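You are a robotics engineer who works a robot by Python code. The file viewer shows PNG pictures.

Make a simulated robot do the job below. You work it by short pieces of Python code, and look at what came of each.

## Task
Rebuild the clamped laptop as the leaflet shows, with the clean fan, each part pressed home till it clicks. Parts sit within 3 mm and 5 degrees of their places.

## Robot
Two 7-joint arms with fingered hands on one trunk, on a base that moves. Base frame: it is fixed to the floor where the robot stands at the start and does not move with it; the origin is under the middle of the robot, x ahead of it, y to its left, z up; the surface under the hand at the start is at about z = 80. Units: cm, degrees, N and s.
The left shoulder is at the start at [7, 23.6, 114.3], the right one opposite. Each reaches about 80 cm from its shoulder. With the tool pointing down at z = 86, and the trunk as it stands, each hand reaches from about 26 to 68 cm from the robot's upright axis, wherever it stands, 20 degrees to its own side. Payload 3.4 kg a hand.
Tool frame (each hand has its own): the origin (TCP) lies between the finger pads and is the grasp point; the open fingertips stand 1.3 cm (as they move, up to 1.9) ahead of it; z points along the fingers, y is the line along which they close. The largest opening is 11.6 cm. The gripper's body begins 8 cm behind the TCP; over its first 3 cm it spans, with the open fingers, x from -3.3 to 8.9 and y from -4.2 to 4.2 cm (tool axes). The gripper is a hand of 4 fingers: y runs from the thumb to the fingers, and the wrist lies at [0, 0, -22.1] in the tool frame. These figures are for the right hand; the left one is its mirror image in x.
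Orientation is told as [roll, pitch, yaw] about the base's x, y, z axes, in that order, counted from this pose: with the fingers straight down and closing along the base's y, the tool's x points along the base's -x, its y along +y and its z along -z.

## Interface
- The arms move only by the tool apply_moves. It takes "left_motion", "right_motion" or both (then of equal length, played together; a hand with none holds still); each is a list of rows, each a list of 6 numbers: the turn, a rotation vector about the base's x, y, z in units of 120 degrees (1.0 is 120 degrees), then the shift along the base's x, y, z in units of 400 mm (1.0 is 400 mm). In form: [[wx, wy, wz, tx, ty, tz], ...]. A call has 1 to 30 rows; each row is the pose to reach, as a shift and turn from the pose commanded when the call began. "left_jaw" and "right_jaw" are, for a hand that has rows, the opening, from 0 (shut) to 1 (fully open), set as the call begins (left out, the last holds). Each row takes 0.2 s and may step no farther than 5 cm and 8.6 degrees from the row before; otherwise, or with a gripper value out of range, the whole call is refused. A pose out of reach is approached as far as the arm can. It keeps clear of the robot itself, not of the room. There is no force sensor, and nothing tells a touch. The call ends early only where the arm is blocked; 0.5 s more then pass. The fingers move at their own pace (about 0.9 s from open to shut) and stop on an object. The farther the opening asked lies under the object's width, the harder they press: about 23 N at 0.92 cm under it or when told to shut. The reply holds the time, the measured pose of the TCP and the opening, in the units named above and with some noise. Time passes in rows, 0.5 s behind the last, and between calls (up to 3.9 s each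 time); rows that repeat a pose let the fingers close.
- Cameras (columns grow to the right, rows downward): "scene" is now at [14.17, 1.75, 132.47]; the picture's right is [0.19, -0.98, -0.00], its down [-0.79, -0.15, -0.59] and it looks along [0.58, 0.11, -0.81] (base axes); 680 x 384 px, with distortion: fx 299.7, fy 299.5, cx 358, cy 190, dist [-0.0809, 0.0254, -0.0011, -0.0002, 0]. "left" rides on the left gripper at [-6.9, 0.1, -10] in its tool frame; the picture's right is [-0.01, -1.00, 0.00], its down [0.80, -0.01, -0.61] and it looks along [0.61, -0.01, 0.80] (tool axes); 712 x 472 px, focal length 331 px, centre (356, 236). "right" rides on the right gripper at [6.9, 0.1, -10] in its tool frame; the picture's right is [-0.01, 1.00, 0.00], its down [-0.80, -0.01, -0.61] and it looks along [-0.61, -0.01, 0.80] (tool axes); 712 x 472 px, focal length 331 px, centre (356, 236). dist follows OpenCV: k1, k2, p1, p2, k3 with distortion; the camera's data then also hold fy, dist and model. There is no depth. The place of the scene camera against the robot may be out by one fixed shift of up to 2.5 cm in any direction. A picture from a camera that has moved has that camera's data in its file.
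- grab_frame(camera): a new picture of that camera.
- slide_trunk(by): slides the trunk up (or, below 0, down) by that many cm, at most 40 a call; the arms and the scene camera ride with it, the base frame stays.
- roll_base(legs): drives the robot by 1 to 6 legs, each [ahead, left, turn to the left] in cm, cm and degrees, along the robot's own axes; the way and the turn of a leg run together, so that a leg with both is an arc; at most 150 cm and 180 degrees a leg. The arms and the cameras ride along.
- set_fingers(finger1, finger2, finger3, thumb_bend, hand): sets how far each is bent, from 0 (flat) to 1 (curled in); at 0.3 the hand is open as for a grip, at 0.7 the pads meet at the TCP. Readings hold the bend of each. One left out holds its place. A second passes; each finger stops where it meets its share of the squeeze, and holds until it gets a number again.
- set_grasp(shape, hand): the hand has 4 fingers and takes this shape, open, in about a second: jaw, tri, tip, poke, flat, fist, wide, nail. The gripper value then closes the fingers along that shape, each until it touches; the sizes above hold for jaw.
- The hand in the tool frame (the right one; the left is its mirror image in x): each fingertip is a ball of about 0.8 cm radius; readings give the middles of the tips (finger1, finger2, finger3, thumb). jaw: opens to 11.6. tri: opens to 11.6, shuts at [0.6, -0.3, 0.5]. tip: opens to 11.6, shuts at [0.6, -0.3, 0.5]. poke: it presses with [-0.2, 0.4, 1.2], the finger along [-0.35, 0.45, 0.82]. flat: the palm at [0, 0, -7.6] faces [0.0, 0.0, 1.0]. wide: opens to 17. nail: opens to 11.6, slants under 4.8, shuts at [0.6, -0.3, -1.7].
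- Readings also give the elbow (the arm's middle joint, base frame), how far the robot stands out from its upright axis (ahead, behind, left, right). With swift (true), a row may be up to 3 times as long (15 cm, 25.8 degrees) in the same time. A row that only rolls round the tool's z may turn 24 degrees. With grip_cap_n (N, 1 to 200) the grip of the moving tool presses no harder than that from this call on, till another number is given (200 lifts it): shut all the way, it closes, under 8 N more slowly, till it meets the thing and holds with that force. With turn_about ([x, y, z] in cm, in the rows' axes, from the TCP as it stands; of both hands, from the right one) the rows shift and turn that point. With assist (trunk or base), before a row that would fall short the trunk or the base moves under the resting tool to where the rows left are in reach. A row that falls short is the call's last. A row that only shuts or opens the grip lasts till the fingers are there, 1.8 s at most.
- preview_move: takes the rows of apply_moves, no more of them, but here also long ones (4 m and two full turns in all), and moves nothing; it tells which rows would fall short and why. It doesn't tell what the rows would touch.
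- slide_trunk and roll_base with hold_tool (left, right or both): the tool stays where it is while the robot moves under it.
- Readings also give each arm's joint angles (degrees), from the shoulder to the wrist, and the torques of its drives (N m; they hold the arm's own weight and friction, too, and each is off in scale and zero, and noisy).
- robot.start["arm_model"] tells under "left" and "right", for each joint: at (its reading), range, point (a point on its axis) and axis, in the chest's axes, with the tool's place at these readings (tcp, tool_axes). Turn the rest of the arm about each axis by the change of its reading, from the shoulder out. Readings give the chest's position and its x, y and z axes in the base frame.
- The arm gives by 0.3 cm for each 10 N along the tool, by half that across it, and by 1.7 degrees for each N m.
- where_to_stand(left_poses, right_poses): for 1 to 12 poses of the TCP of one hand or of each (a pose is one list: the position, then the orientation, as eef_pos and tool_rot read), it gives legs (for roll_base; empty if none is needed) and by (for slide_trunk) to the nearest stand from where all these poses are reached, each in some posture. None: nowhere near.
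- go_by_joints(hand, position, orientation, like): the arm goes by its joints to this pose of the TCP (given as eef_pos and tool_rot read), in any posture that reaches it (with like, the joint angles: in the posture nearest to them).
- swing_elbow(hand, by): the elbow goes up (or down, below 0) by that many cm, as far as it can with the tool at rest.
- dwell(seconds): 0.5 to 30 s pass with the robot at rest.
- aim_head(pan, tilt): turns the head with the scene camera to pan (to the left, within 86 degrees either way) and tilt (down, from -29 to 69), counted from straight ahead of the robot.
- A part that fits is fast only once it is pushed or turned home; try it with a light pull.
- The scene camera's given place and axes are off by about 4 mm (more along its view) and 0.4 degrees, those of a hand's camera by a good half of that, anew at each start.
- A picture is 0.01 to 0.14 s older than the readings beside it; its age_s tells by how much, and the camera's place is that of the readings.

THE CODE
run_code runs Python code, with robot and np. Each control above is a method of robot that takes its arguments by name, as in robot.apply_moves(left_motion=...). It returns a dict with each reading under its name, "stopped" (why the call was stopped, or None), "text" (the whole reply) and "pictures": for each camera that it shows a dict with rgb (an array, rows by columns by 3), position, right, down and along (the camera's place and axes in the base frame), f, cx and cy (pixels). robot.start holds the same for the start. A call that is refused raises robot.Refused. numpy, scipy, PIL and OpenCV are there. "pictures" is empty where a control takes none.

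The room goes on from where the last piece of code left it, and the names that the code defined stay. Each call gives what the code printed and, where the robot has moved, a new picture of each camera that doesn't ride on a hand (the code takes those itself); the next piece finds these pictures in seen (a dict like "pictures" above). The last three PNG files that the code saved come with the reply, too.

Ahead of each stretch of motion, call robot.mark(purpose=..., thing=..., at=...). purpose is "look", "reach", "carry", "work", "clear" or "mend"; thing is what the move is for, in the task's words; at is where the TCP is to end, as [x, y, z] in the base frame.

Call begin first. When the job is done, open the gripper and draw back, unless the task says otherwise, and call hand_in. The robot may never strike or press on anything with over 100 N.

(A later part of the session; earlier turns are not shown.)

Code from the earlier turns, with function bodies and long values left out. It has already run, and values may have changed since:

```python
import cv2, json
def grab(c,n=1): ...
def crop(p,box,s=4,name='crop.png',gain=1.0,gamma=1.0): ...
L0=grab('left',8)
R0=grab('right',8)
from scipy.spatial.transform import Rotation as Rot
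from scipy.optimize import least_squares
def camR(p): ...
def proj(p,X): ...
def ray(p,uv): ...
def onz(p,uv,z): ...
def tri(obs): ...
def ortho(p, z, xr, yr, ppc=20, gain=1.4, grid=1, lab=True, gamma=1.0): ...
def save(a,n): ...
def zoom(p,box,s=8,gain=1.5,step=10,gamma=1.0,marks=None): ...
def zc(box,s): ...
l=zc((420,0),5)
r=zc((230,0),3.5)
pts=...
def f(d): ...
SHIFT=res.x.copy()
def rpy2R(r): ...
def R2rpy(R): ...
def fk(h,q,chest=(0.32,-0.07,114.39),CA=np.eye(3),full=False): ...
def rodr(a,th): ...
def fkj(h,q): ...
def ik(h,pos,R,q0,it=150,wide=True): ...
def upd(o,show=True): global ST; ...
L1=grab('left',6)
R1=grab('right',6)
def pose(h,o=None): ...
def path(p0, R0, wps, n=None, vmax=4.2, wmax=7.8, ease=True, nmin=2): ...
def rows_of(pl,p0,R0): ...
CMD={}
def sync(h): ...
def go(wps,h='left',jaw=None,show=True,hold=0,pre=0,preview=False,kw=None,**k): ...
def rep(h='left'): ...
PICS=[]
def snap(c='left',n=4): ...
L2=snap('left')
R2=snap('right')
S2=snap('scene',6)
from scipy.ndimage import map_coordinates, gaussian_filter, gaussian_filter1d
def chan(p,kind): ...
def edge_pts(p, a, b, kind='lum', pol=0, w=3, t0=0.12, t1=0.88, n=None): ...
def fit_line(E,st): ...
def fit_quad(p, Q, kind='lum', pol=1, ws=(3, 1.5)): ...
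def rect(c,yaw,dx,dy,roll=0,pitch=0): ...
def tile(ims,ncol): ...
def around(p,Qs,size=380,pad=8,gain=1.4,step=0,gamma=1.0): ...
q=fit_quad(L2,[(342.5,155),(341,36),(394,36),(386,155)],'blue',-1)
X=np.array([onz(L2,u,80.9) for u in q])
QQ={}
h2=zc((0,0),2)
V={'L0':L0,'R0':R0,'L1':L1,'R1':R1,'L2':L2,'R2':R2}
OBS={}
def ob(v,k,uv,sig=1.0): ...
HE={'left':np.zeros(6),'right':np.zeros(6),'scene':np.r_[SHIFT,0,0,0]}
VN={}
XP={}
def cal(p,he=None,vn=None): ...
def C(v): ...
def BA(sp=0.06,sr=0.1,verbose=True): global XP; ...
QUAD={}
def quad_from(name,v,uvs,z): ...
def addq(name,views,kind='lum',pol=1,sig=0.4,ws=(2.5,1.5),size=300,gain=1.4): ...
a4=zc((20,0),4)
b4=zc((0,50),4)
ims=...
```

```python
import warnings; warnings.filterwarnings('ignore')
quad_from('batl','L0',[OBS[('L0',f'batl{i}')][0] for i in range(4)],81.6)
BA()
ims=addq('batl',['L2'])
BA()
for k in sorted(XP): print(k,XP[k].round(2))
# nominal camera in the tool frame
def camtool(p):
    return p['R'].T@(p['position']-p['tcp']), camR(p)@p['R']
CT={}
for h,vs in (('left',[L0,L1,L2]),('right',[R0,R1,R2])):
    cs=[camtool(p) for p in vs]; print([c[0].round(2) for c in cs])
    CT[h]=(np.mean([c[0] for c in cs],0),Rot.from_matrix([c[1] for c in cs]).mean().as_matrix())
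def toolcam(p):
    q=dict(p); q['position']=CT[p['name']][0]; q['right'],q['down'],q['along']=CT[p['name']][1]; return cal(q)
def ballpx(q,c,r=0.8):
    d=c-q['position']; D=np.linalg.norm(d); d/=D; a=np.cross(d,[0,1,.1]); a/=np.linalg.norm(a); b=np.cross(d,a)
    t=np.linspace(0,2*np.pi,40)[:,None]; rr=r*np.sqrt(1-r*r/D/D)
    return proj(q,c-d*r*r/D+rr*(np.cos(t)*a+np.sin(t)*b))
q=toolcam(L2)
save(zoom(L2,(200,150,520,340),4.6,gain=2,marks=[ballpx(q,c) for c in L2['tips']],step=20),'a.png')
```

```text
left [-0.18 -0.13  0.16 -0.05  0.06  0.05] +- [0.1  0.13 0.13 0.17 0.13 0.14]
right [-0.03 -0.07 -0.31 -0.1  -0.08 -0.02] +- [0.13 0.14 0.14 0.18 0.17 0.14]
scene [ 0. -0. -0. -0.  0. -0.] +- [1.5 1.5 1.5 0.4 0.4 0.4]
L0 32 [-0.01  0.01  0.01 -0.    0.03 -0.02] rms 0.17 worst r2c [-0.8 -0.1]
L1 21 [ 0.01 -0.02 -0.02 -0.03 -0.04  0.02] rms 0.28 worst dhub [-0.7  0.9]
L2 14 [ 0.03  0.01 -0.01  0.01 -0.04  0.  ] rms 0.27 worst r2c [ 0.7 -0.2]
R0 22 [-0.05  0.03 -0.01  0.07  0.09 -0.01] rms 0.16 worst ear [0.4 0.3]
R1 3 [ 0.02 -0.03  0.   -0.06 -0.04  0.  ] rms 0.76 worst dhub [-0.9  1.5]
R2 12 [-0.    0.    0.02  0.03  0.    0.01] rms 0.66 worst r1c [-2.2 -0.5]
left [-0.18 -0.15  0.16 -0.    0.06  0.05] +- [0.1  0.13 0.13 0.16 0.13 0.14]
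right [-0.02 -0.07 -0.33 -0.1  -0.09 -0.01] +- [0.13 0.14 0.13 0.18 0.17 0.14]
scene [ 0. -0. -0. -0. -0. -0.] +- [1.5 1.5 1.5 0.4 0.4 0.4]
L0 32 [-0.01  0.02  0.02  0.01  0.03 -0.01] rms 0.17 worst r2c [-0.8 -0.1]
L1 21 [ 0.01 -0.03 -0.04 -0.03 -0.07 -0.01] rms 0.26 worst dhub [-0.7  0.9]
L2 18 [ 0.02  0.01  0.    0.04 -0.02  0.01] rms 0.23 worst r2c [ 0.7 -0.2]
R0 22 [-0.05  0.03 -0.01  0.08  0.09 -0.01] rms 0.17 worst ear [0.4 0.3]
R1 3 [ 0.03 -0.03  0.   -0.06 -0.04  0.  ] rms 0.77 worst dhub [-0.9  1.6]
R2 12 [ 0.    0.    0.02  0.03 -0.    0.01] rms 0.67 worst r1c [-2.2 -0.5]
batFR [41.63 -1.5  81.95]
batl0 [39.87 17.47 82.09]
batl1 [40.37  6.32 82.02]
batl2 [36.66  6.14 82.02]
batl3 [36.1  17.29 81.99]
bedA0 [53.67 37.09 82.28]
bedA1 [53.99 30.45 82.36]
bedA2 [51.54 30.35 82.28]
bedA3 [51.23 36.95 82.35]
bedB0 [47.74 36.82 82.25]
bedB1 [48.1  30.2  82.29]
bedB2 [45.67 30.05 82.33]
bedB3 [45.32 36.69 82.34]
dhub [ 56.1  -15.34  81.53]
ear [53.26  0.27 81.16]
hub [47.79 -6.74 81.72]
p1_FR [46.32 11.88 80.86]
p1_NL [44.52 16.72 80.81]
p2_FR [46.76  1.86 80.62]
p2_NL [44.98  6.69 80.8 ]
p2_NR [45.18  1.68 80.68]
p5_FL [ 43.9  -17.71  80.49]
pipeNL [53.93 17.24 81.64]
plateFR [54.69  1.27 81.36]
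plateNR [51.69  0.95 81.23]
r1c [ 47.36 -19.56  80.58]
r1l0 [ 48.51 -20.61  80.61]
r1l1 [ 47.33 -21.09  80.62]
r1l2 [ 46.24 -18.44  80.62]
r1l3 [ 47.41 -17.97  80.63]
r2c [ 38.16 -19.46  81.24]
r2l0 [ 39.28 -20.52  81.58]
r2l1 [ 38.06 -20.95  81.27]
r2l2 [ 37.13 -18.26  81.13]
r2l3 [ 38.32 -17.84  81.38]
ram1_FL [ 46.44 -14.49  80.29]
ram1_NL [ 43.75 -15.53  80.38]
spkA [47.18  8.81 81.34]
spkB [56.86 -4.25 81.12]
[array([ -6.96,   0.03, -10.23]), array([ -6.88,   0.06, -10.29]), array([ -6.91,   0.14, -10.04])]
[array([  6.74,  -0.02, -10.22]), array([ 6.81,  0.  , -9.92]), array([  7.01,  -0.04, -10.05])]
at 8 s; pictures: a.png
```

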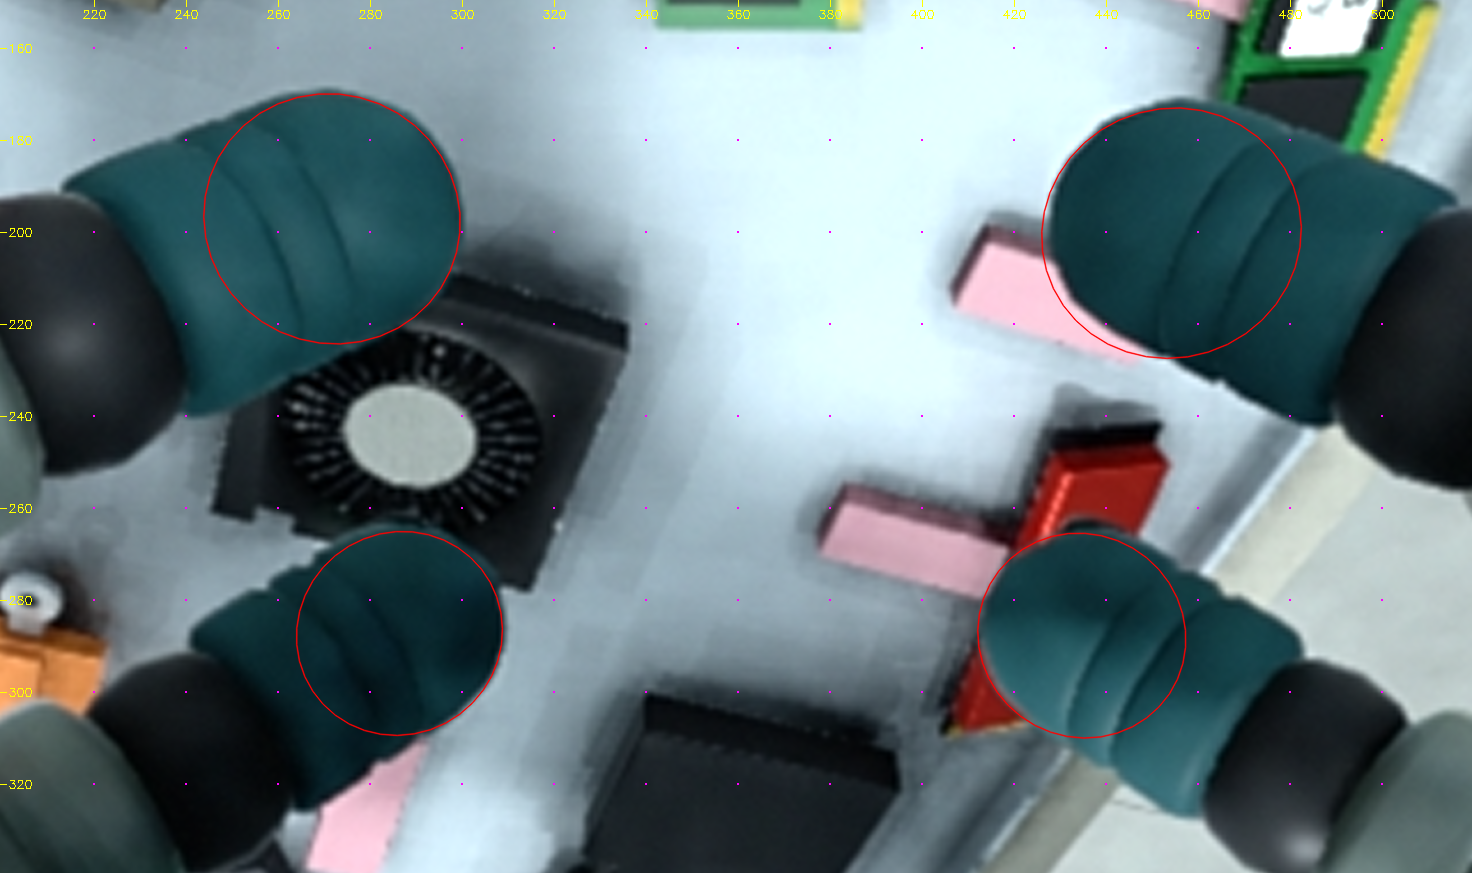

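```python
def ortho2(p,c,yaw,hx,hy,ppc=60,gain=1.4,grid=1,marks=(),gamma=1.0,roll=0,pitch=0):
    # plane through c, local axes turned by yaw; up = local +x, left = local +y
    R=Rot.from_euler('xyz',[roll,pitch,yaw],degrees=True).as_matrix()
    H=int(round(2*hx*ppc)); W=int(round(2*hy*ppc))
    xs=hx-(np.arange(H)+.5)/ppc; ys=hy-(np.arange(W)+.5)/ppc
    X=np.stack(list(np.meshgrid(xs,ys,indexing='ij'))+[np.zeros((H,W))],-1)@R.T+np.array(c)
    uv=proj(p,X).astype(np.float32)
    o=cv2.remap(p['rgb'].astype(np.float32),uv[...,0],uv[...,1],cv2.INTER_CUBIC)
    o=(255*(np.clip(o*gain,0,255)/255)**gamma).astype(np.uint8).copy()
    if grid:
        gx=np.arange(-np.floor(hx/grid),np.floor(hx/grid)+.1)*grid; gy=np.arange(-np.floor(hy/grid),np.floor(hy/grid)+.1)*grid
        for x in gx:
            r=int((hx-x)*ppc); cv2.putText(o,f'{x:g}',(2,r+4),0,0.4,(255,255,0),1)
            for y in gy:
                cc=int((hy-y)*ppc); o[max(r-1,0):r+1,max(cc-1,0):cc+1]=(255,0,255)
        for y in gy: cv2.putText(o,f'{y:g}',(int((hy-y)*ppc)-6,12),0,0.4,(255,255,0),1)
    for m in marks:
        m=np.asarray(m,float); px=lambda a:np.round((np.stack([(hy-a[...,1])*ppc,(hx-a[...,0])*ppc],-1)-.5)*16).astype(np.int32)
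        if m.ndim==1: cv2.circle(o,tuple(int(v) for v in px(m)),int(m[2]*ppc*16),(255,0,0),1,cv2.LINE_AA,4)
        else: cv2.polylines(o,[px(m)],True,(255,0,0),1,cv2.LINE_AA,4)
    return o
def lrect(dx,dy,c=(0,0)): return np.array([[1,1],[1,-1],[-1,-1],[-1,1]])*[dx/2,dy/2]+c
X=np.array([onz(C('L2'),u,80.35) for u in [(342,156),(340.3,36.3),(394,36.8),(386.2,156)]]); print(X.round(2),np.linalg.norm(X-np.roll(X,1,0),axis=1))
c1=X.mean(0); d=(X[0]-X[1]+X[3]-X[2]); y1=np.degrees(np.arctan2(d[1],d[0]))-90; print(c1,y1)
mk=[lrect(3,6.96)]+[np.array([a*2.6,b*1.9+.55,.7]) for a in(-1,1) for b in (-1,1)]
save(tile([ortho2(C(v),c1,y1,5,5.5,62,marks=mk,gain=g) for v,g in (('L2',1.4),('R0',1.9),('R2',1.6),('L1',1.2))],2),'a.png')
```

```text
[[ 46.47 -14.38  80.35]
 [ 49.09 -20.86  80.35]
 [ 46.36 -21.98  80.35]
 [ 43.7  -15.54  80.35]] [2.99360373 6.98490882 2.95095718 6.96399657]
[ 46.40416371 -18.18951215  80.35      ] 22.24229352431898
at 8 s; pictures: a.png
```

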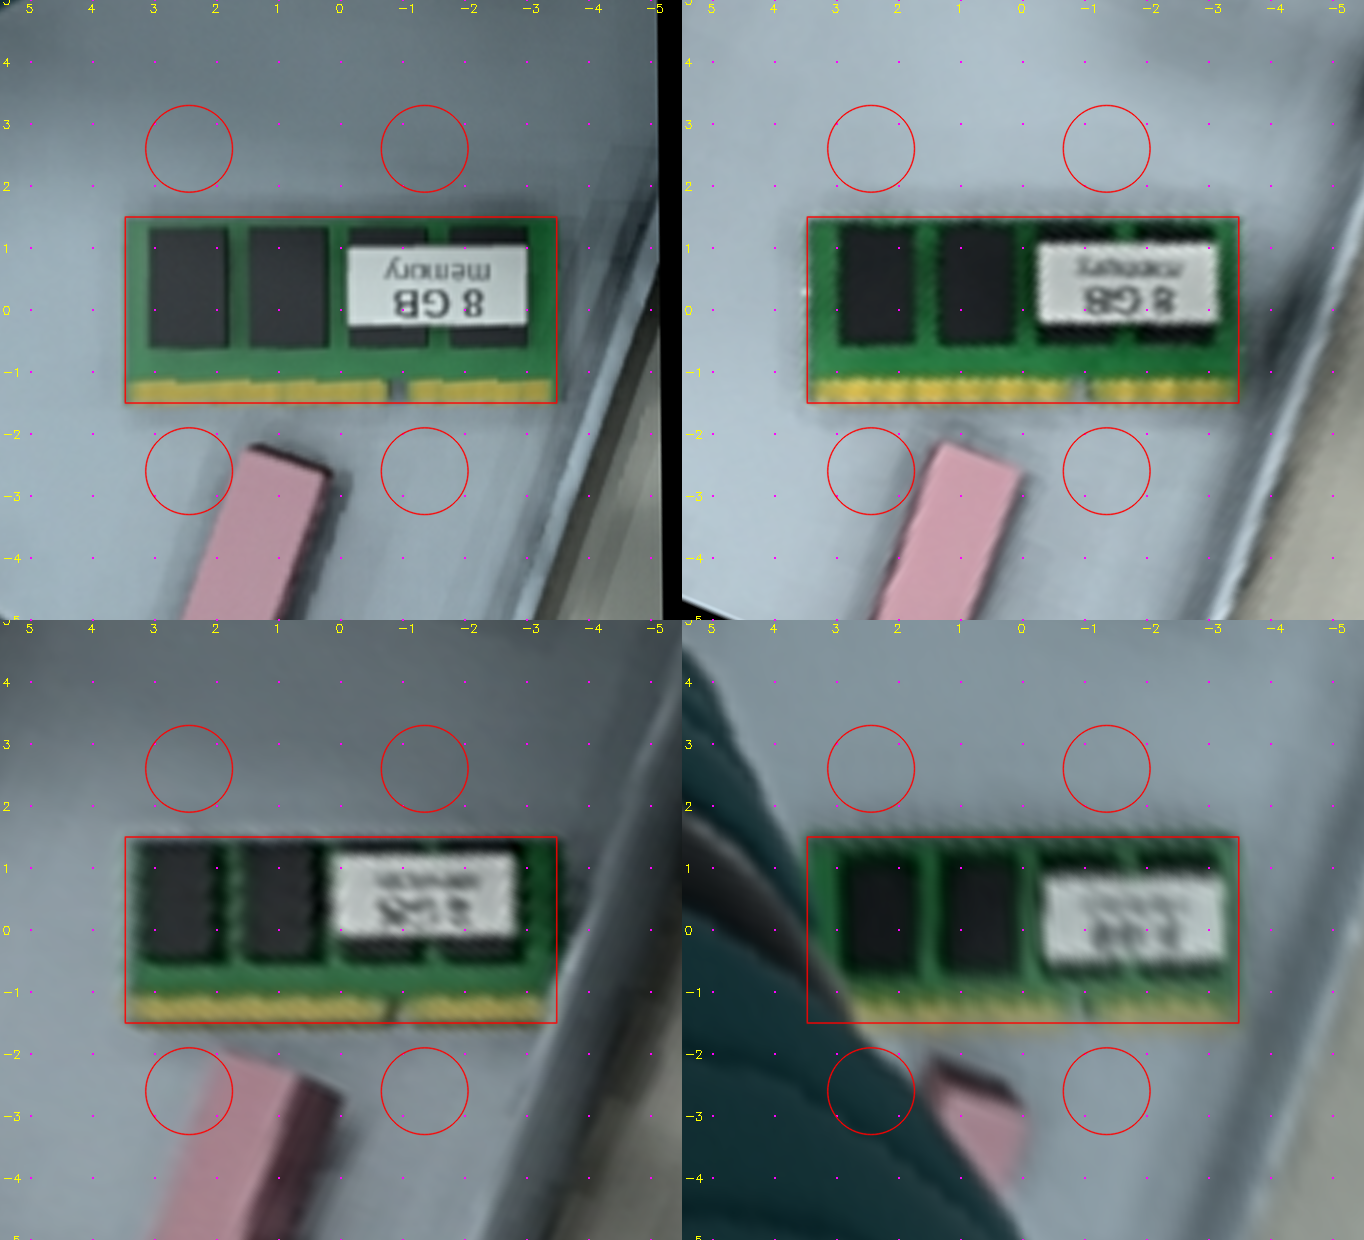

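```python
PICS[:0]=[L0,R0,L1,R1]
def updCT():
    for h in ('left','right'):
        cs=[camtool(p) for p in PICS if p['name']==h]
        CT[h]=(np.mean([c[0] for c in cs],0),Rot.from_matrix([c[1] for c in cs]).mean().as_matrix())
def tp(p):
    c,Rc=CT[p['name']]; R=Rc.T@camR(p); R=R.T
    return p['position']-R@c,R
def look(name,n=4,h='left'):
    p=snap(h,n); V[name]=p; updCT(); t,R=tp(p); print(name,'cam-derived tcp',t.round(2),R2rpy(R).round(2),'cmd',CMD[h][0].round(2),R2rpy(CMD[h][1]).round(2)); return p
def resync(p): CMD[p['name']]=tp(p)
updCT(); print(CT['left'],tp(L2)[0],R2rpy(tp(L2)[1]))
resync(L2)
def loc(c,yaw,u,v,z): 
    a=np.radians(yaw); return np.array([c[0]+u*np.cos(a)-v*np.sin(a),c[1]+u*np.sin(a)+v*np.cos(a),z])
g=loc(c1,y1,0,0.6,81.35); print(g)
robot.mark(purpose='reach',thing='memory module',at=list(g))
go([(g+[0,0,3],[0,0,y1-90]),(g,[0,0,y1-90])],vmax=2.2,jaw=0.345)
L3=look('L3'); R3=look('R3',6,'right')
save(zoom(L3,(100,60,620,400),2.8,gain=1.6,step=20),'a.png')
save(zoom(R3,(240,220,460,380),6,gain=2.2,step=20),'b.png')
```

```text
(array([ -6.90996743,   0.0760415 , -10.21584137]), array([[-0.01056191, -0.9999442 ,  0.00018534],
       [ 0.79544435, -0.0085142 , -0.60596682],
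       [ 0.60593459, -0.00625274,  0.7954899 ]])) [ 46.33683539 -17.02574005  91.4749594 ] [ -0.31402626   0.08473684 -67.85089308]
[ 46.17704924 -17.63415729  81.35      ]
t 9.8 stop None | pos [46.1, -17.53, 81.66] [0.4, 0.0, -67.8] err [-0.08  0.1   0.31] w 4.17 
   q [87.8, -5.0, -107.2, 86.7, -91.8, 72.8, -65.5] tau [9.0, 0.37, 6.41, 1.45, 0.09, -0.25, -0.16] 
   bend [0.6, 0.6, 0.6, 0.48] tips [[-1.86, 2.7, -1.45], [1.92, 2.71, -1.46], [1.84, -2.68, -1.5], [-1.85, -2.68, -1.51]]
L3 cam-derived tcp [ 46.12 -17.6   81.34] [  0.37  -0.08 -67.76] cmd [ 46.18 -17.63  81.35] [  0.     0.   -67.76]
R3 cam-derived tcp [ 42.97 -41.15  93.95] [-0.08 -0.03 87.87] cmd [ 43. -41.  94.] [ 0.  0. 88.]
at 10 s; pictures: scene, a.png, b.png
```

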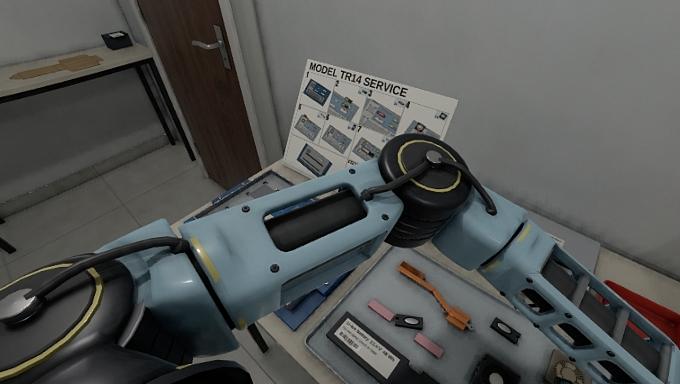

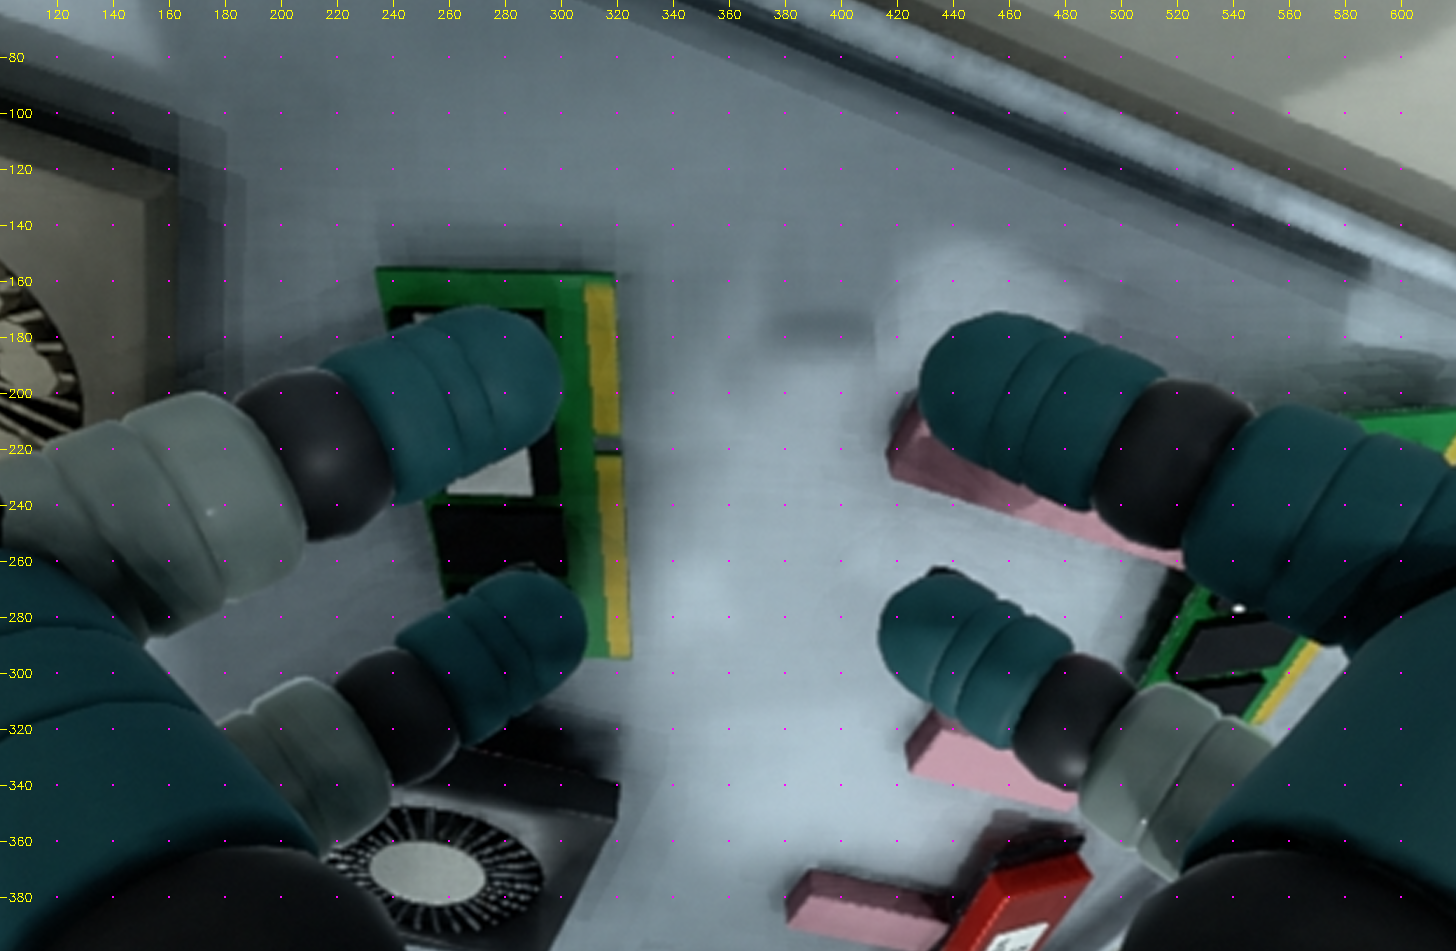

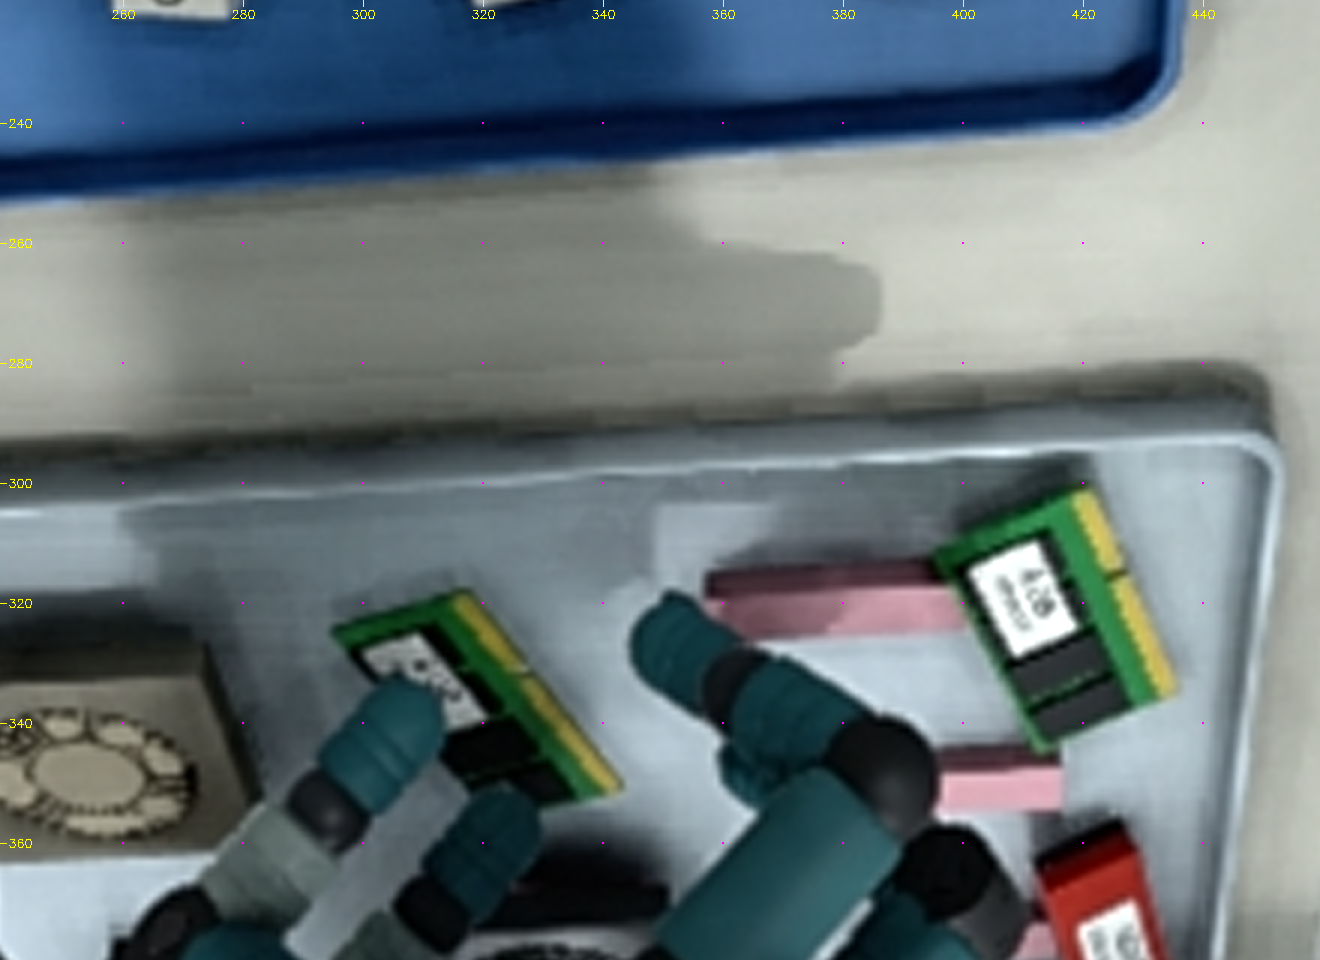

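```python
z3=zc((100,60),2.8)
X=np.array([onz(C('L3'),u,80.35) for u in [z3(375,268),z3(615,273),z3(631,658)]]); print(X.round(2),np.linalg.norm(X[0]-X[1]),np.linalg.norm(X[2]-X[1]))
c1b=(X[0]+X[2])/2; d=X[2]-X[1]; y1b=np.degrees(np.arctan2(d[1],d[0]))-90; print(c1b,y1b)
mk=[lrect(3,6.96)]+[np.array([a*2.7,b*1.9,.75]) for a in(-1,1) for b in (-1,1)]
save(tile([ortho2(C(v),c1b,y1b,6.5,6.5,52,marks=mk,gain=g) for v,g in (('L3',1.6),('R3',1.9),('L2',1.4),('R2',1.6))],2),'a.png')
S3=snap('scene',6)
save(tile([zoom(S2,(330,240,600,384),5,step=0),zoom(S3,(330,240,600,384),5,step=0)],1),'b.png')
save(tile([zoom(R2,(240,280,460,420),5,step=0,gain=1.8),zoom(R3,(240,280,460,420),5,step=0,gain=1.8)],1),'c.png')
```

```text
[[ 51.11 -17.85  80.35]
 [ 48.32 -18.96  80.35]
 [ 45.79 -12.44  80.35]] 3.0011507550982492 6.993568759880225
[ 48.44964472 -15.1454494   80.35      ] 21.24676253365942
at 10 s; pictures: a.png, b.png, c.png
```

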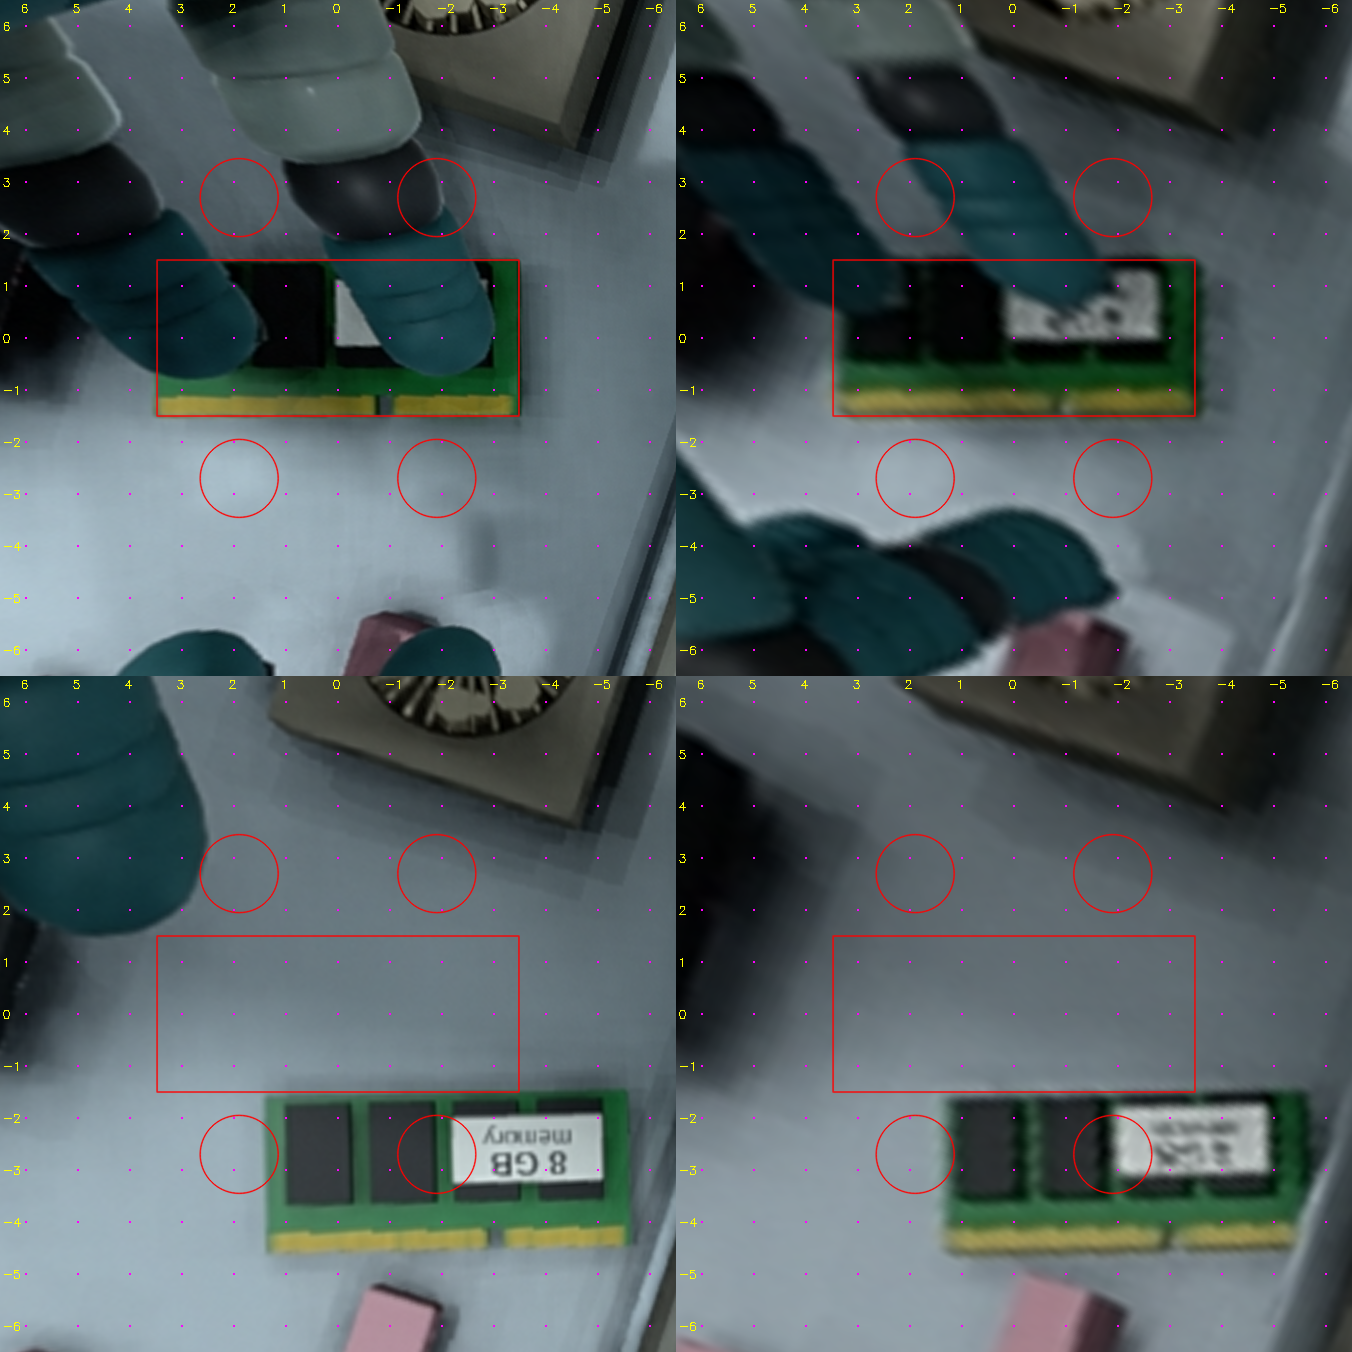

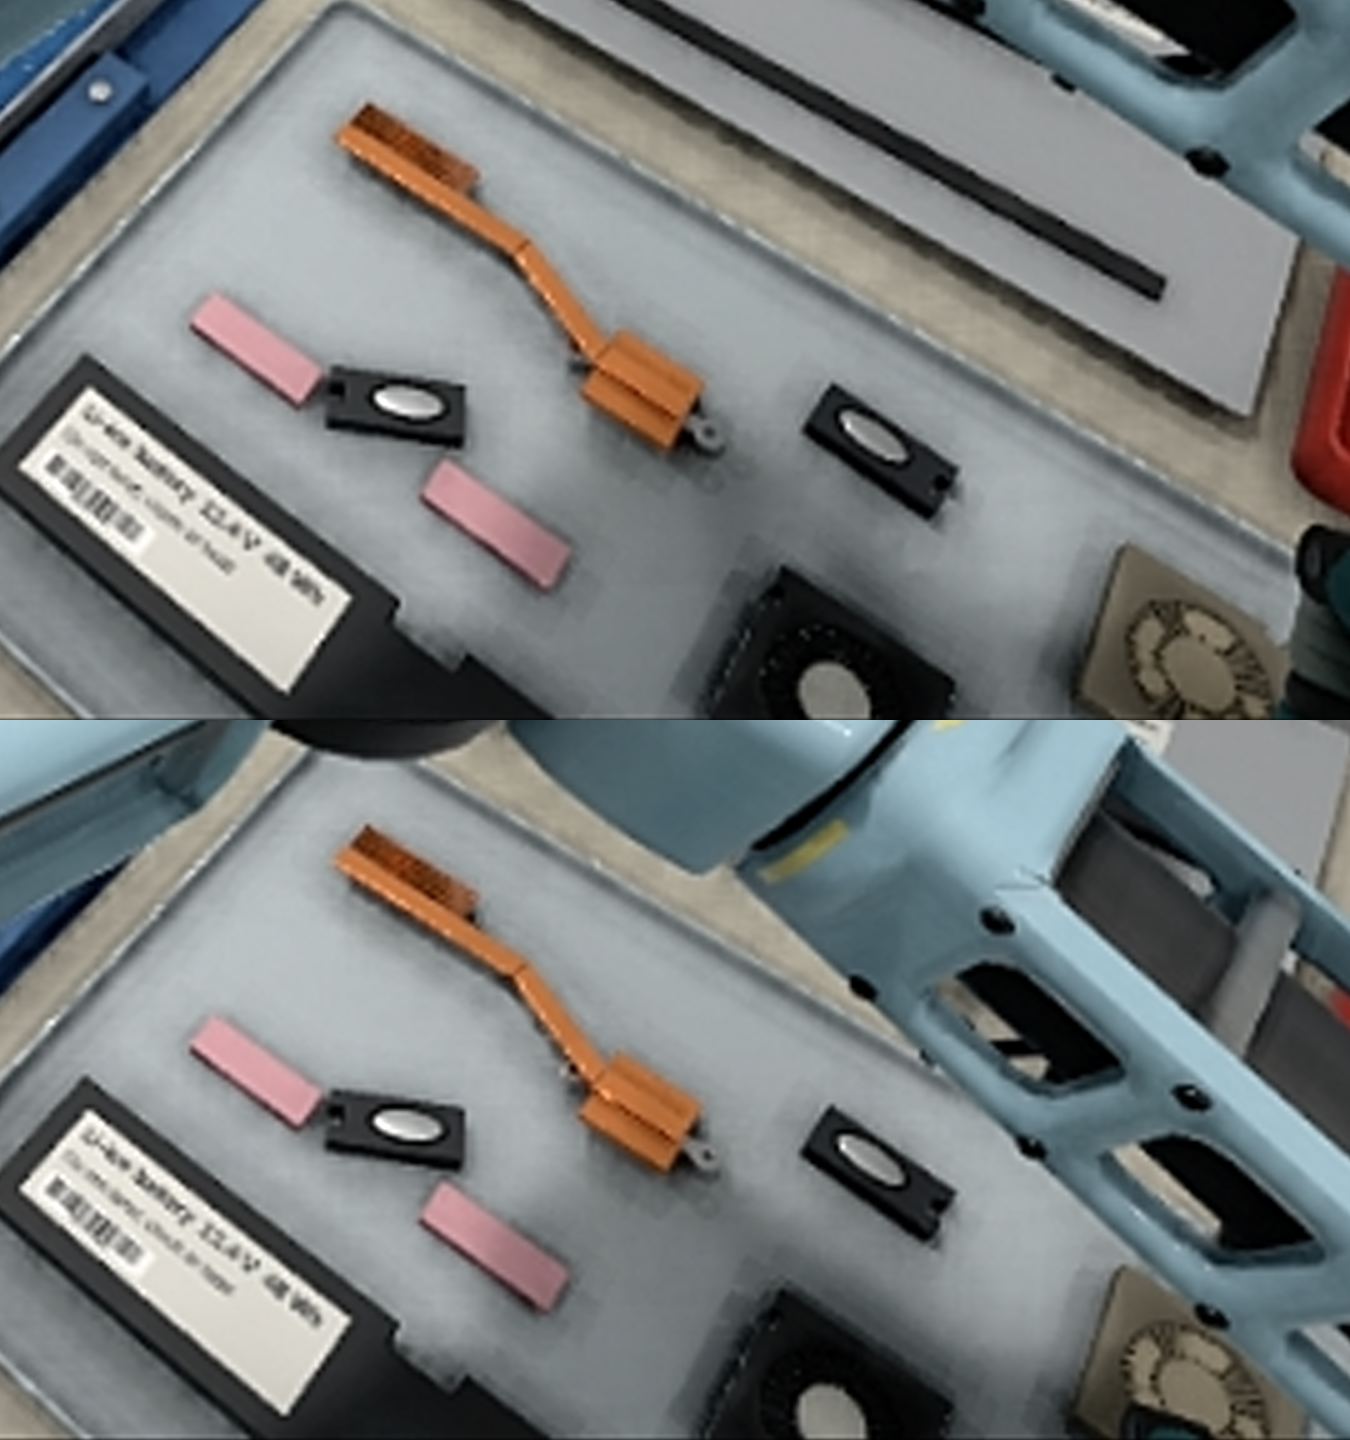

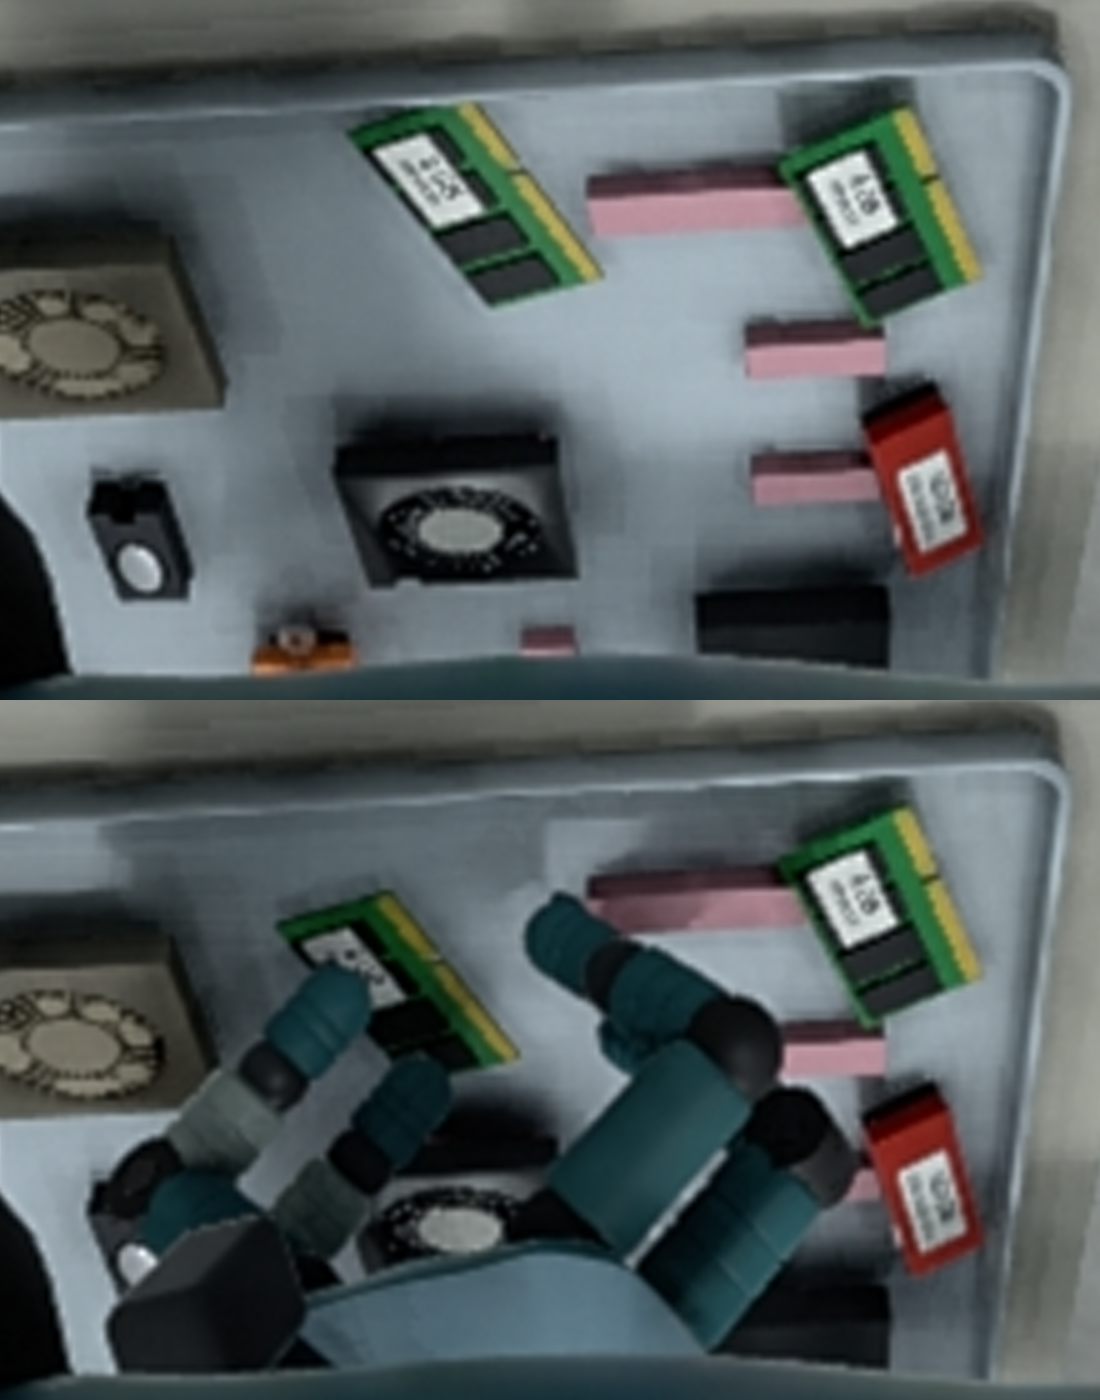

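```python
def tipsW(p):
    t,R=tp(p); return t+p['tips']@R.T
T=tipsW(L3); print(T.round(2))
save(zoom(R3,(280,300,400,380),12,gain=2.6,step=10,marks=[ballpx(C('R3'),c) for c in T]),'a.png')
save(zoom(L3,(230,150,490,330),5.5,gain=2.2,step=10,marks=[ballpx(C('L3'),c) for c in T]),'b.png')
```

```text
[[ 49.32 -18.3   82.81]
 [ 47.9  -14.8   82.82]
 [ 42.94 -16.91  82.82]
 [ 44.33 -20.33  82.84]]
at 10 s; pictures: a.png, b.png
```

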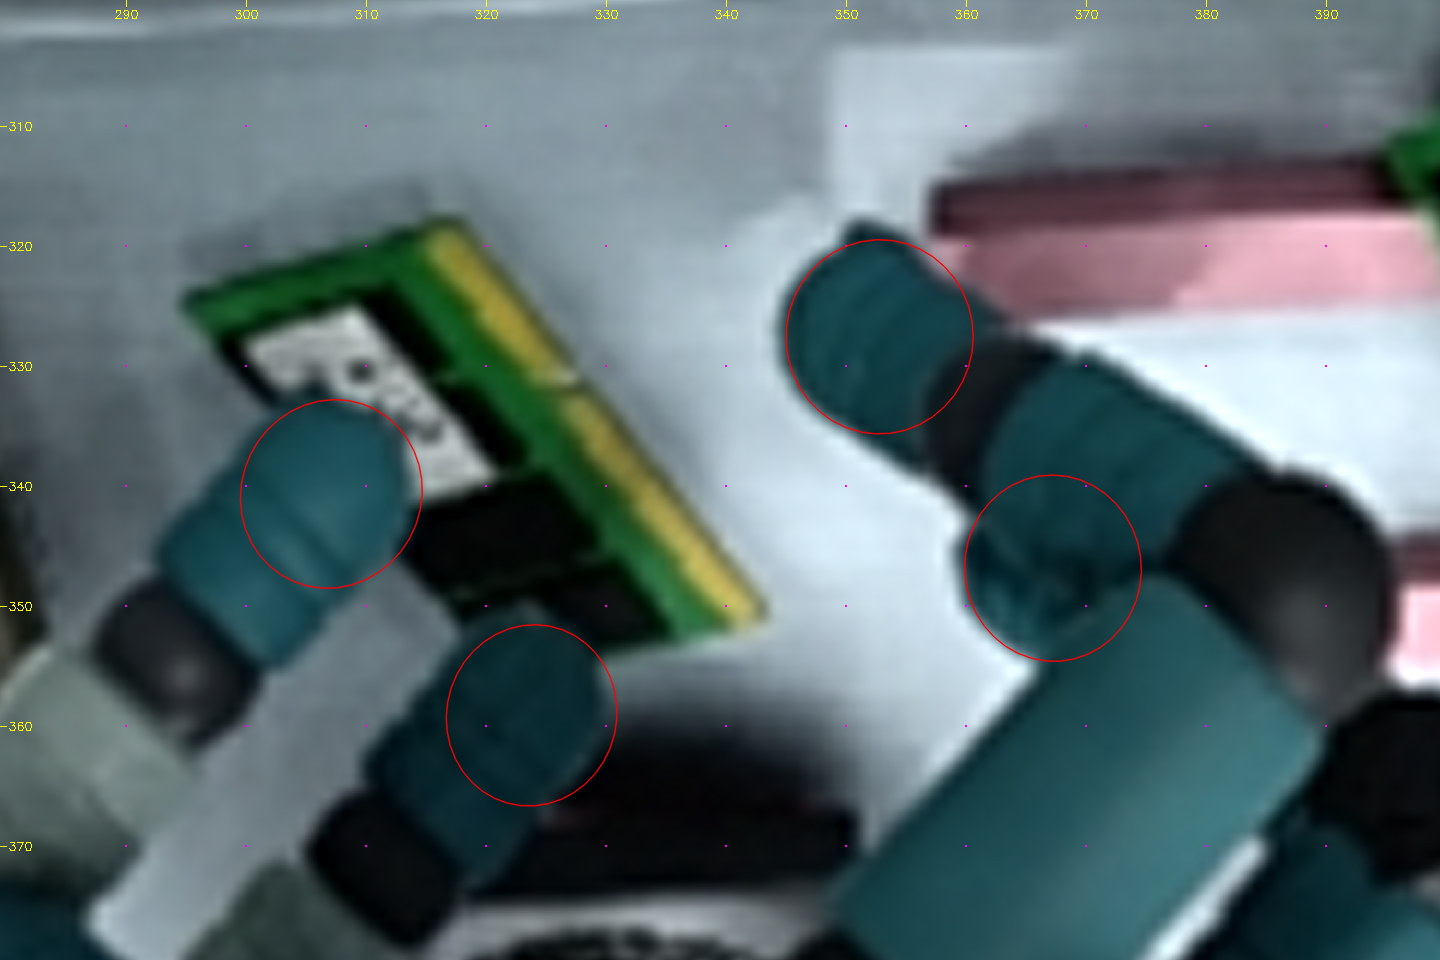

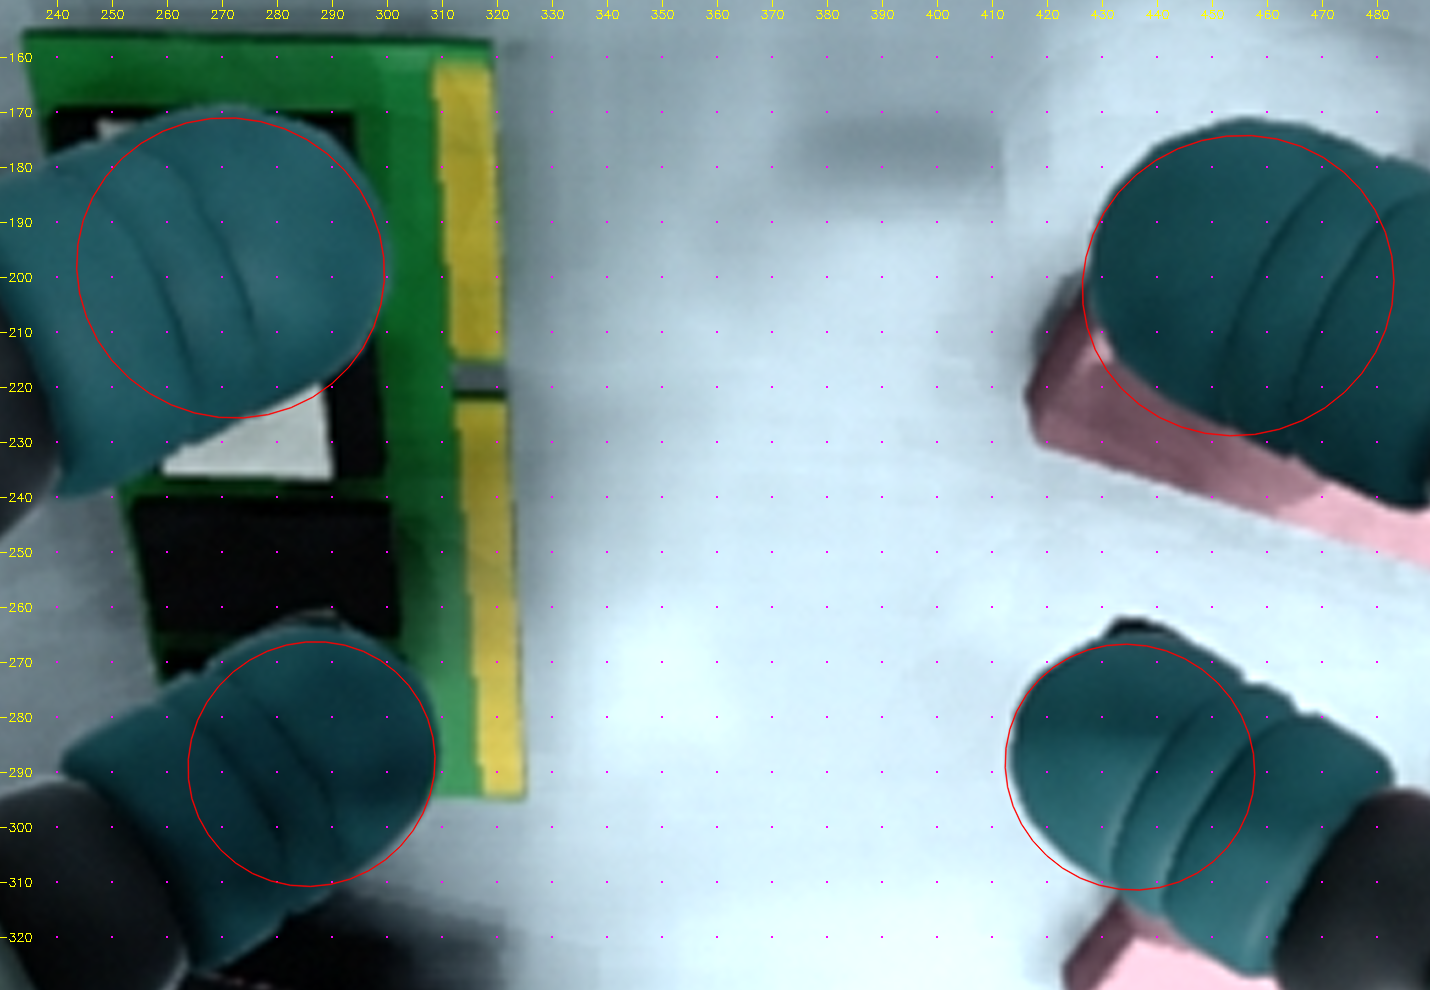

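```python
resync(L3)
g=loc(c1b,y1b,0,0.1,79.8); print(g)
robot.mark(purpose='reach',thing='memory module',at=list(g))
go([(g+[0,0,1.3],[0,0,y1b-90]),(g,[0,0,y1b-90])],vmax=1.0)
L4=look('L4'); R4=look('R4',6,'right'); T=tipsW(L4); print(T.round(2))
save(zoom(L4,(200,100,520,350),4.2,gain=2,step=20),'a.png')
save(zoom(R4,(270,290,390,370),12,gain=2.6,step=10),'b.png')
```

```text
[ 48.41340618 -15.05224656  79.8       ]
t 12.0 stop None | pos [48.5, -15.05, 80.1] [0.3, -0.2, -68.6] err [0.09 0.   0.3 ] w 4.17 
   q [86.8, -0.9, -108.7, 86.3, -92.6, 71.1, -70.6] tau [9.45, -0.24, 6.4, 1.28, 0.12, -0.3, -0.23] 
   bend [0.6, 0.6, 0.6, 0.48] tips [[-1.86, 2.7, -1.45], [1.92, 2.71, -1.46], [1.84, -2.68, -1.5], [-1.85, -2.68, -1.51]]
L4 cam-derived tcp [ 48.54 -15.05  79.89] [  0.24   0.05 -68.72] cmd [ 48.41 -15.05  79.8 ] [  0.     0.   -68.75]
R4 cam-derived tcp [ 42.85 -41.2   93.93] [-0.14  0.07 87.91] cmd [ 43. -41.  94.] [ 0.  0. 88.]
[[ 51.73 -15.81  81.35]
 [ 50.36 -12.28  81.37]
 [ 45.37 -14.31  81.38]
 [ 46.71 -17.75  81.39]]
at 12 s; pictures: scene, a.png, b.png
```

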